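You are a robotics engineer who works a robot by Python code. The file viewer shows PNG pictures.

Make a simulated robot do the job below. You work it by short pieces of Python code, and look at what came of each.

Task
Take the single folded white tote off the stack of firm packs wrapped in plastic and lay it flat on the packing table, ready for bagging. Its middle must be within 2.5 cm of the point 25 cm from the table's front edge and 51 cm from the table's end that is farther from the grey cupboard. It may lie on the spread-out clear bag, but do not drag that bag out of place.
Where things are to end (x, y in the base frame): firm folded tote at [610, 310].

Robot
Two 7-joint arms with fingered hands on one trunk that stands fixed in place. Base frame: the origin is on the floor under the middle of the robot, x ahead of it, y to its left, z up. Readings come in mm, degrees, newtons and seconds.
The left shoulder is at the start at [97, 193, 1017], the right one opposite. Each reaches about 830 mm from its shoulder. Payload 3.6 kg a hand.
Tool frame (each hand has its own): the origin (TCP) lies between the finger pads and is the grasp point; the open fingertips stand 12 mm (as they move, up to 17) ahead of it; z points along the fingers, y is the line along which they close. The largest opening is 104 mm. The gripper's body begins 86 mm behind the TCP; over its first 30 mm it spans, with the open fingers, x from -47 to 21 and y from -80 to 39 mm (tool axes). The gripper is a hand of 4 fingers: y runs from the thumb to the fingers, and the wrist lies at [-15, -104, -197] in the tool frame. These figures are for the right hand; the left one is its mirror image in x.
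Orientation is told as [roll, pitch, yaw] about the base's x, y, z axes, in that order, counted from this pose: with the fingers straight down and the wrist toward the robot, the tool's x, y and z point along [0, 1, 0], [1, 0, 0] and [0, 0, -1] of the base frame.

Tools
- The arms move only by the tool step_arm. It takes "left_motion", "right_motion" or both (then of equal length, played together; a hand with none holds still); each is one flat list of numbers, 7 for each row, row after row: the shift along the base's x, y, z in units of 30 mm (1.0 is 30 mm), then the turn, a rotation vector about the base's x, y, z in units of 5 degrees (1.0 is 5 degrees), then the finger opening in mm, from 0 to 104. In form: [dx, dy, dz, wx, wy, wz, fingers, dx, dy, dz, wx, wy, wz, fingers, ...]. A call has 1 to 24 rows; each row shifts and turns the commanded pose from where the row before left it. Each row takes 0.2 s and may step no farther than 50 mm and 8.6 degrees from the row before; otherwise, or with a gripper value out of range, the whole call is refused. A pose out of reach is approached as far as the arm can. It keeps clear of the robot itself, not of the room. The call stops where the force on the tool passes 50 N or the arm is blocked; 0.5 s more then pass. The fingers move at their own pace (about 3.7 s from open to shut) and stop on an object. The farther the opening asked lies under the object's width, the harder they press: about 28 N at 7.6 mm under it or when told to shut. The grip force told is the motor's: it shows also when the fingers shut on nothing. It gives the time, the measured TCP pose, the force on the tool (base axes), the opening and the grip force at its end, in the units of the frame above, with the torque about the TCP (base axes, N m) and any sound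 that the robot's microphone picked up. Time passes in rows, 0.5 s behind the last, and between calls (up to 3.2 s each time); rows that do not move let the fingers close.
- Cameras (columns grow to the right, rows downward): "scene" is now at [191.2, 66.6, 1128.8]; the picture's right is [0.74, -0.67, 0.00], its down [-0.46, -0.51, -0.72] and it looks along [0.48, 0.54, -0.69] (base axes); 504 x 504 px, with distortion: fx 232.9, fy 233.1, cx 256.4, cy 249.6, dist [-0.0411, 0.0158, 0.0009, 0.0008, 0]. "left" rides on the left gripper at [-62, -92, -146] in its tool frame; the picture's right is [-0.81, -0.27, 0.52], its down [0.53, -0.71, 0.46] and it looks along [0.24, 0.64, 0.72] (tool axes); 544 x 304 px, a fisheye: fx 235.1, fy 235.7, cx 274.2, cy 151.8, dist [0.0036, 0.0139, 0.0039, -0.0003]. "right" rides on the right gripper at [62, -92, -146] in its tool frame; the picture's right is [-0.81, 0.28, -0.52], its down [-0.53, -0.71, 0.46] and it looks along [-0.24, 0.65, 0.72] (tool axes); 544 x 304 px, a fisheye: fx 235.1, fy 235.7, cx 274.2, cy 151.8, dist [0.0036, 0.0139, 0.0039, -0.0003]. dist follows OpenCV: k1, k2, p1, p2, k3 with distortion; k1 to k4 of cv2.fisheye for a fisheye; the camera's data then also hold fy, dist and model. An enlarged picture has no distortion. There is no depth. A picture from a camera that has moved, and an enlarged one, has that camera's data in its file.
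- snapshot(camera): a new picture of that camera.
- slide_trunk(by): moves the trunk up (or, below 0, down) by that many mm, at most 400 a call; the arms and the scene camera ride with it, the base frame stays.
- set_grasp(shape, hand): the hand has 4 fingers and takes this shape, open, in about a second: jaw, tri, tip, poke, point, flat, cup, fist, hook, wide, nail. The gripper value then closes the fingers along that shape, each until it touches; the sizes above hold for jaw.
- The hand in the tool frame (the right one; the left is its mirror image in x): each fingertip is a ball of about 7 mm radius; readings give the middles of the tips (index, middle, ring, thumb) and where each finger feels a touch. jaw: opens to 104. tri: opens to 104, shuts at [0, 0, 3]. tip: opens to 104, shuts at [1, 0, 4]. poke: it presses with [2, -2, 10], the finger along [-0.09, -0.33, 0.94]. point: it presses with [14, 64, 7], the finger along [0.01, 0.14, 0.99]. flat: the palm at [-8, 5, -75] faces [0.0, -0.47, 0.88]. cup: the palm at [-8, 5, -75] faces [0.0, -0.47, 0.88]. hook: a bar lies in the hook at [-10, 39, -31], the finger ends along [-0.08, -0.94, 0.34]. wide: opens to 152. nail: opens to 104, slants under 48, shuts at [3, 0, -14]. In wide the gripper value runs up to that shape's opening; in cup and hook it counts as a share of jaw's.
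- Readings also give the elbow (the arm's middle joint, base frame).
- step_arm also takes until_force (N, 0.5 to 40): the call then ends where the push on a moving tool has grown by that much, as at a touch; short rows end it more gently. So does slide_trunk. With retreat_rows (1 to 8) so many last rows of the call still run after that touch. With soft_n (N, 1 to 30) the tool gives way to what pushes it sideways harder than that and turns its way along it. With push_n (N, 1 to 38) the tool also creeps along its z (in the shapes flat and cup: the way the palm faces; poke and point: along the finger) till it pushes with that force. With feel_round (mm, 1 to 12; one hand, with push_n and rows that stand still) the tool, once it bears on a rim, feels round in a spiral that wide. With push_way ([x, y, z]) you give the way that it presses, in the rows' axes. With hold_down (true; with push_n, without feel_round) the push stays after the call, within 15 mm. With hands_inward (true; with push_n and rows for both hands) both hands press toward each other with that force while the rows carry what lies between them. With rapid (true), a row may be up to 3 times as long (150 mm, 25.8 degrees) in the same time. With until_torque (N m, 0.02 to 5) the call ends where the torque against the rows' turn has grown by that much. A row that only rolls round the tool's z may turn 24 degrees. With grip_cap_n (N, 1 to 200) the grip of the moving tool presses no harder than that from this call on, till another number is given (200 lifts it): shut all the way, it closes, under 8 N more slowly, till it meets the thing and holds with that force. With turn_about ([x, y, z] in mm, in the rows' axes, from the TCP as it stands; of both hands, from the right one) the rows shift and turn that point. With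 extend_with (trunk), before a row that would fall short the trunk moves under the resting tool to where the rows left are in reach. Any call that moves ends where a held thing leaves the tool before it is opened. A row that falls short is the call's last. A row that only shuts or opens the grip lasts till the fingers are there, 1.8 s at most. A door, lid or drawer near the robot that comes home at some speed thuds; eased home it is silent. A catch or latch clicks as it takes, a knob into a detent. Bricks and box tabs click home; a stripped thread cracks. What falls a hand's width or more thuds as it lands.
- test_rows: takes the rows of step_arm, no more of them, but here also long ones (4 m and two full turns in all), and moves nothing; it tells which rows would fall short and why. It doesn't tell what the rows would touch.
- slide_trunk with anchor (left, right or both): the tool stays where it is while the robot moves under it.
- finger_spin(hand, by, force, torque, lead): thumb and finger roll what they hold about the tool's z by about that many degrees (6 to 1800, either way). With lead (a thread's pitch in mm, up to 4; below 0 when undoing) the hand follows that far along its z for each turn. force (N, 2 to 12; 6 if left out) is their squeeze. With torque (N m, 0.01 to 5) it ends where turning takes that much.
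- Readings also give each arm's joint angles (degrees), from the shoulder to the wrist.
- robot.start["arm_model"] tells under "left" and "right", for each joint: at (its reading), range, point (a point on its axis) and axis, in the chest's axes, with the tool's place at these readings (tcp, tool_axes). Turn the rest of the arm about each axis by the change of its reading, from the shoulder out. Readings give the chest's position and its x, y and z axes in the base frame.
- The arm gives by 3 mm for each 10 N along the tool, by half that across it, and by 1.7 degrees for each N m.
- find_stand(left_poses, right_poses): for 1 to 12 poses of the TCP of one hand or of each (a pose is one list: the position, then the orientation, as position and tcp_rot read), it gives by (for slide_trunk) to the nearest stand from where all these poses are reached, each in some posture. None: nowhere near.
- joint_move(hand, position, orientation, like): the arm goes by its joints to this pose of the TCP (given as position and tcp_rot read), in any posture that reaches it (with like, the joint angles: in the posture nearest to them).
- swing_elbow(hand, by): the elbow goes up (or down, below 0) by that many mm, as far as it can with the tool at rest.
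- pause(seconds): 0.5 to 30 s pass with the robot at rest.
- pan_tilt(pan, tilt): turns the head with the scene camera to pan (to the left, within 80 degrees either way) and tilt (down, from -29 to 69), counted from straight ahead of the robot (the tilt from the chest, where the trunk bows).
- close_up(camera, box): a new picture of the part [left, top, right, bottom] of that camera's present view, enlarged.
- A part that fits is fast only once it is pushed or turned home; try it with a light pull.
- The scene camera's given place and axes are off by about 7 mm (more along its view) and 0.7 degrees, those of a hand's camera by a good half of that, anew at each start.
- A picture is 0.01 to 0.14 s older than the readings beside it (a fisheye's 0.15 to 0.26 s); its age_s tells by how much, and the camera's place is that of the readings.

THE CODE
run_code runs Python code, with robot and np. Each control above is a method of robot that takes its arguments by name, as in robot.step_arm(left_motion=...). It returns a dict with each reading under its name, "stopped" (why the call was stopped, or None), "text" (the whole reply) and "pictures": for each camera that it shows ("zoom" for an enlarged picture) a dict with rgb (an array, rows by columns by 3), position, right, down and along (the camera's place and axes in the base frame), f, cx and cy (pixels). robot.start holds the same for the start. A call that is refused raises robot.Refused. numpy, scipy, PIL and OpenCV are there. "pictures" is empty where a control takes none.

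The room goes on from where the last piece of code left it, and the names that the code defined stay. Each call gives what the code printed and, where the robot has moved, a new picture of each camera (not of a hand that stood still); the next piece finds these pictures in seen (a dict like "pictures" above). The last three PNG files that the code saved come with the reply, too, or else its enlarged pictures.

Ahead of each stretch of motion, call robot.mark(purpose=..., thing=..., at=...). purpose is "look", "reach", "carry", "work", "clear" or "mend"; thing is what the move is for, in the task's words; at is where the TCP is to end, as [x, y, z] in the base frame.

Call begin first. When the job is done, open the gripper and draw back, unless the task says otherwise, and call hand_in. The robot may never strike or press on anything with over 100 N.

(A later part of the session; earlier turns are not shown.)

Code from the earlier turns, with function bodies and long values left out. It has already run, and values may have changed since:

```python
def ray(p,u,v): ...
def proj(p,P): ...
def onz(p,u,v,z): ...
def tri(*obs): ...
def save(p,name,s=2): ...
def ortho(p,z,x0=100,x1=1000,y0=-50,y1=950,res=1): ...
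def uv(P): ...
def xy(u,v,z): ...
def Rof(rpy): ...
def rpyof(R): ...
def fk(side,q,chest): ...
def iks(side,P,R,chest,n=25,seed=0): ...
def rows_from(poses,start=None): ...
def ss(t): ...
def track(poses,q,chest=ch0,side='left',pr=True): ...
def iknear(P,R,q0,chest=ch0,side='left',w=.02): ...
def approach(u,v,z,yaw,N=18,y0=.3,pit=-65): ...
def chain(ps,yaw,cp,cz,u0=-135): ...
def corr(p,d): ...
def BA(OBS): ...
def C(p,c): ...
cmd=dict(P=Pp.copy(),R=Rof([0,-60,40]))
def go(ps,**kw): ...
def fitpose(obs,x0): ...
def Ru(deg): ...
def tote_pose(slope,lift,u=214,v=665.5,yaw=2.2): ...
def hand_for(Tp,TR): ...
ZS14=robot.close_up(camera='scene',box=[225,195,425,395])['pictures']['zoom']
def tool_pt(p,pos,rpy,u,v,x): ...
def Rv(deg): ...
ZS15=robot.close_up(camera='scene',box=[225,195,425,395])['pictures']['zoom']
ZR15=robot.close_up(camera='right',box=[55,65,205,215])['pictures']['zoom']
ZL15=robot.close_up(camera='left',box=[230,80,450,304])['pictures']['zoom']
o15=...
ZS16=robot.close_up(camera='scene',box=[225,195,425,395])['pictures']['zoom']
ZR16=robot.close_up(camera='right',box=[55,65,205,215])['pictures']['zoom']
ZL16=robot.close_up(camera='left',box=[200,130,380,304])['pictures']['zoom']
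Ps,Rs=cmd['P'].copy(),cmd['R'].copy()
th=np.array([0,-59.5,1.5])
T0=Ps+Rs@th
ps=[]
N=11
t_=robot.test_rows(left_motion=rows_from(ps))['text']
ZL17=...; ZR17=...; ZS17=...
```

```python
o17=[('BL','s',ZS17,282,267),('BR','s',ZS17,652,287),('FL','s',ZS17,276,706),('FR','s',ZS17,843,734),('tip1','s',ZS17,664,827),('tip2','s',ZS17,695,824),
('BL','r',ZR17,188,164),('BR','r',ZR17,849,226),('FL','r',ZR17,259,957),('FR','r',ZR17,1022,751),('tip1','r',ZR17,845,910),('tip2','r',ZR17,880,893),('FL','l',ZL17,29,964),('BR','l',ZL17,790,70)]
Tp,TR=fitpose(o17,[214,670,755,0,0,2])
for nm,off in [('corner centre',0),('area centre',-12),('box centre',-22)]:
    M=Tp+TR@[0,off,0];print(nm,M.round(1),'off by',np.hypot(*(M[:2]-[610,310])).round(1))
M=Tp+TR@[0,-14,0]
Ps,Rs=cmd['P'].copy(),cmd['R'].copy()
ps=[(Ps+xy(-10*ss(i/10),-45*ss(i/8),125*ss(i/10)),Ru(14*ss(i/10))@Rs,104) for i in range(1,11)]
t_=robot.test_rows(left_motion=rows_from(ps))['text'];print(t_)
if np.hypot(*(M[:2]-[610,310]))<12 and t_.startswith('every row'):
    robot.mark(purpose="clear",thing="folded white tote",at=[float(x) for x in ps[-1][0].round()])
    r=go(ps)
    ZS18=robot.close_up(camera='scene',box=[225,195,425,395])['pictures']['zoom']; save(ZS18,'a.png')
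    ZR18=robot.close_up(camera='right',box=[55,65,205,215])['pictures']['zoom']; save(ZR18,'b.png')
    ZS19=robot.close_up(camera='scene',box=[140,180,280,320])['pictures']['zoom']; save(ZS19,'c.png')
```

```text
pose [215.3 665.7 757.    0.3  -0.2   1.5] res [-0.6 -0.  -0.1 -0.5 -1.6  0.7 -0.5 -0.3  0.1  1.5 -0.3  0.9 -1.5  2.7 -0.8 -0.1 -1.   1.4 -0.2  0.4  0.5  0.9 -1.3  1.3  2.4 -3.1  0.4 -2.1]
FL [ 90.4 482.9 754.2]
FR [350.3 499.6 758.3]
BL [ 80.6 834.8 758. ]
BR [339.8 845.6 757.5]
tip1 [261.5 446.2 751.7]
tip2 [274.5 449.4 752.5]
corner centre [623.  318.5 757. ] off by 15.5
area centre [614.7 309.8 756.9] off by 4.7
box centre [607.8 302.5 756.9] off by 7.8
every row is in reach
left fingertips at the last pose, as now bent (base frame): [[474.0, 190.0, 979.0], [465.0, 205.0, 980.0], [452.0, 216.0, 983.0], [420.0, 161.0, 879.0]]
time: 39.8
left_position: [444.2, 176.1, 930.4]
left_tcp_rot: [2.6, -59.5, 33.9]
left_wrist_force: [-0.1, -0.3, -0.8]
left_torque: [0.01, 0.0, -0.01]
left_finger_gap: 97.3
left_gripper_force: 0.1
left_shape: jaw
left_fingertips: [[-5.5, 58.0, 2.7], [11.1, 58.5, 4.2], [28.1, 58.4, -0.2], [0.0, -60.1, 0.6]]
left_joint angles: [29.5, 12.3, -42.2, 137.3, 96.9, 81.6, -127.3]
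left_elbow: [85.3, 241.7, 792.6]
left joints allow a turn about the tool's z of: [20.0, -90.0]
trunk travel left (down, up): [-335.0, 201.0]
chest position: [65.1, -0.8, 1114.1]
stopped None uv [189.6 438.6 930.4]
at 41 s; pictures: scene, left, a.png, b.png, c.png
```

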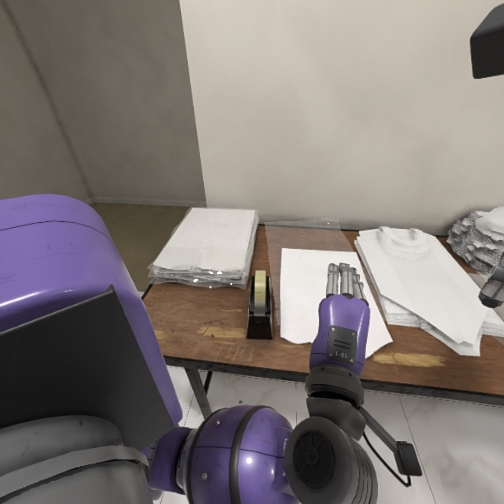

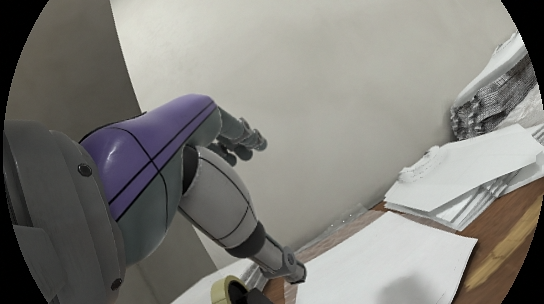

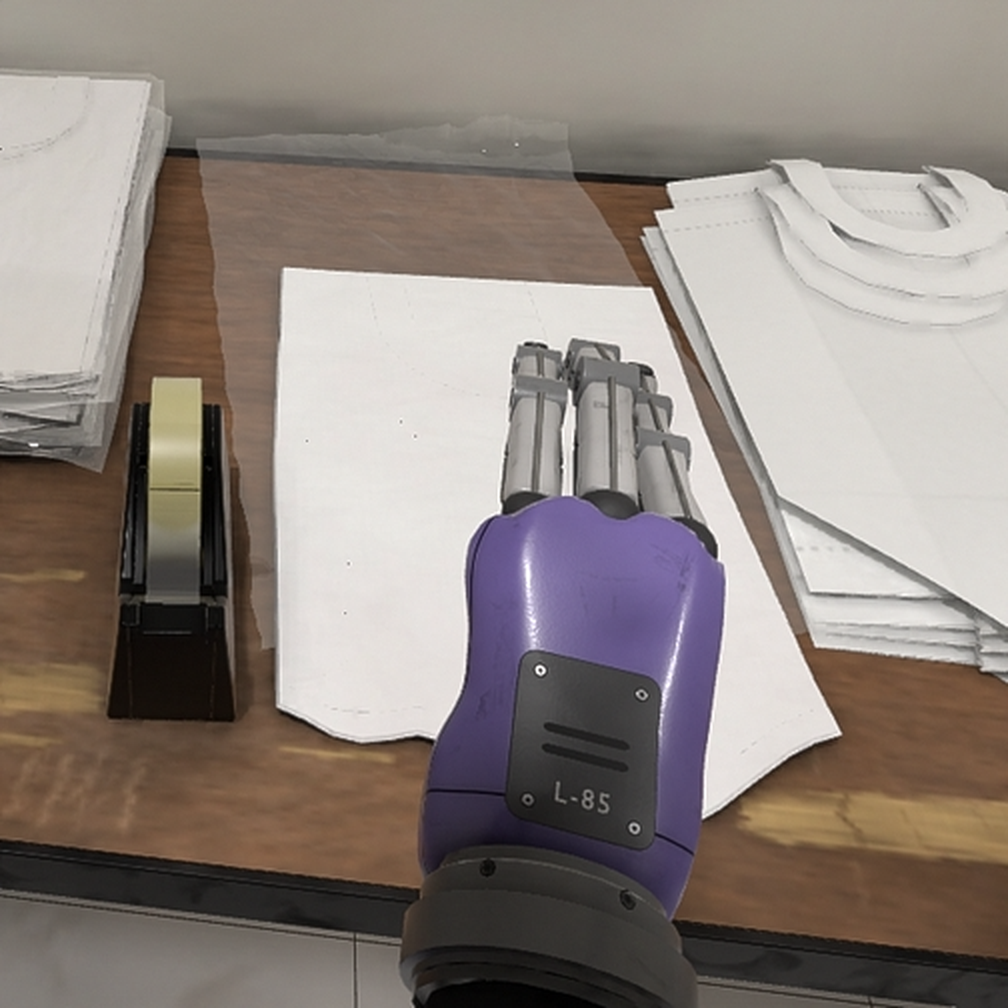

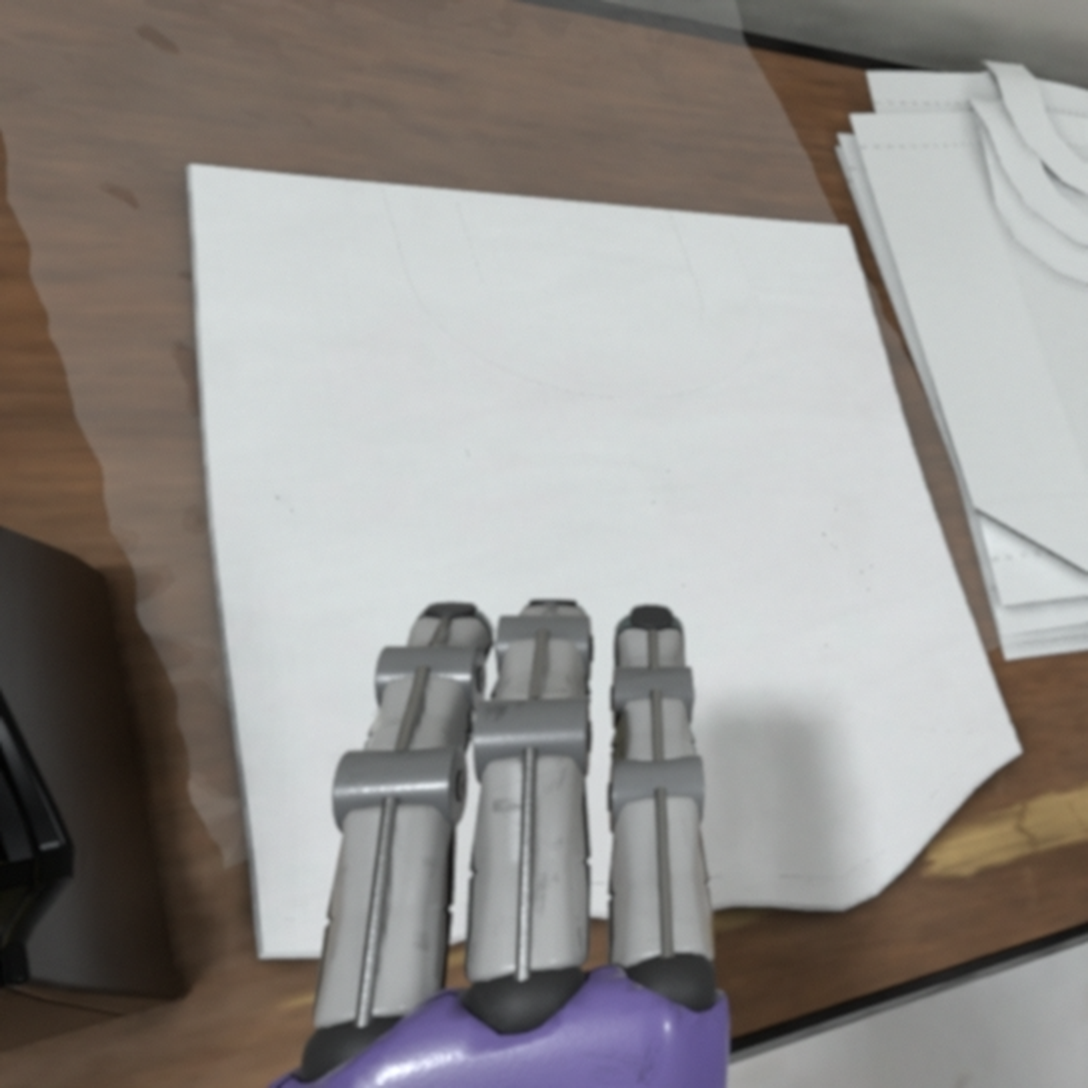

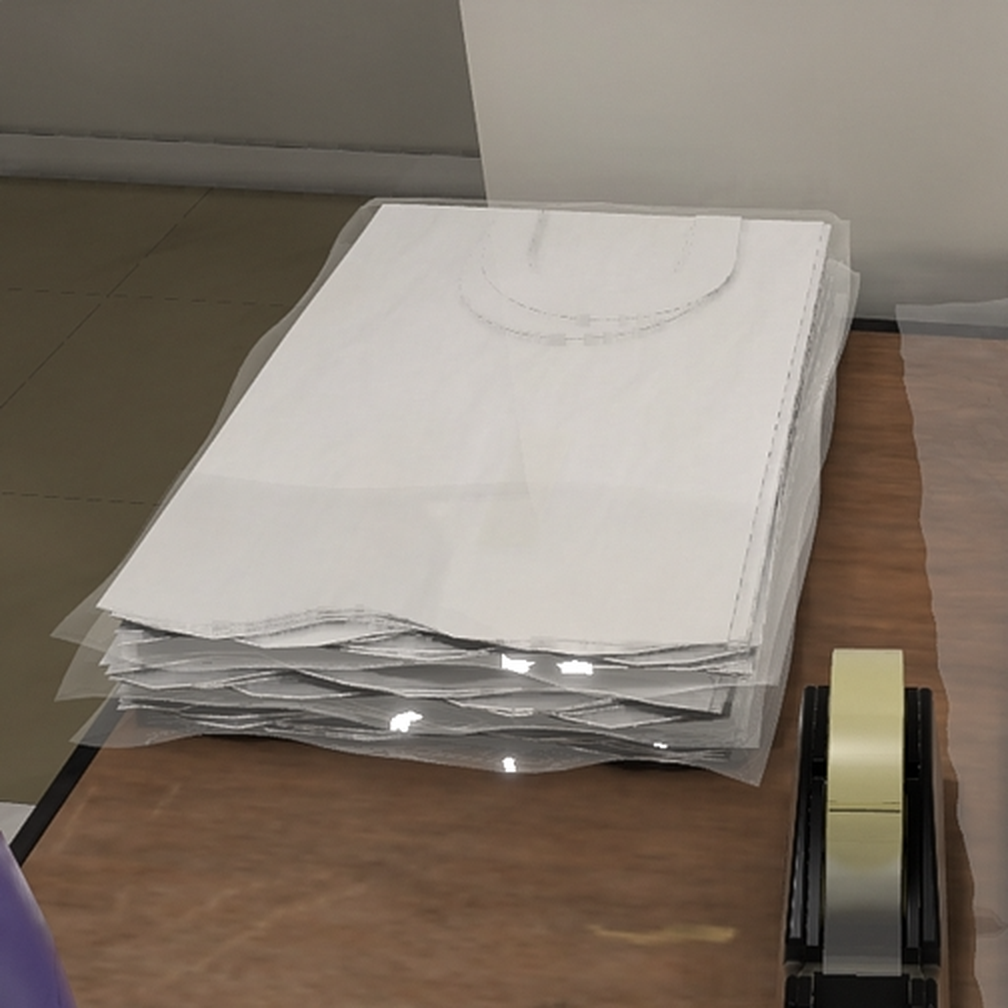

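```python
le=[uv(onz(C(ZS19,'s'),u/2,v/2,750)) for u,v in [(12,845),(76,748)]];print('left end',le)
m=uv(M);print('middle',M.round(),'from left end',m[0]-np.mean([a[0] for a in le]),'from front edge (outer rim ~399)',m[1]-399)
for nm,a,b in [('bag FL',(243,654),(261,651)),('bag BL',(197,140),(196,139)),('bag BR',(569,124),(568,123))]:
    print(nm,np.linalg.norm(onz(C(ZS14,'s'),a[0]/2,a[1]/2,751)-onz(C(ZS18,'s'),b[0]/2,b[1]/2,751)).round(1))
```

```text
left end [array([-299. ,  559.9,  750. ]), array([-300.5,  613.3,  750. ])]
middle [613. 308. 757.] from left end 515.45 from front edge (outer rim ~399) 252.70000000000005
bag FL 9.3
bag BL 2.2
bag BR 2.1
at 41 s; pictures: none, as the robot has not moved
```

Request:
hand_in()

```text
Handed in.
```

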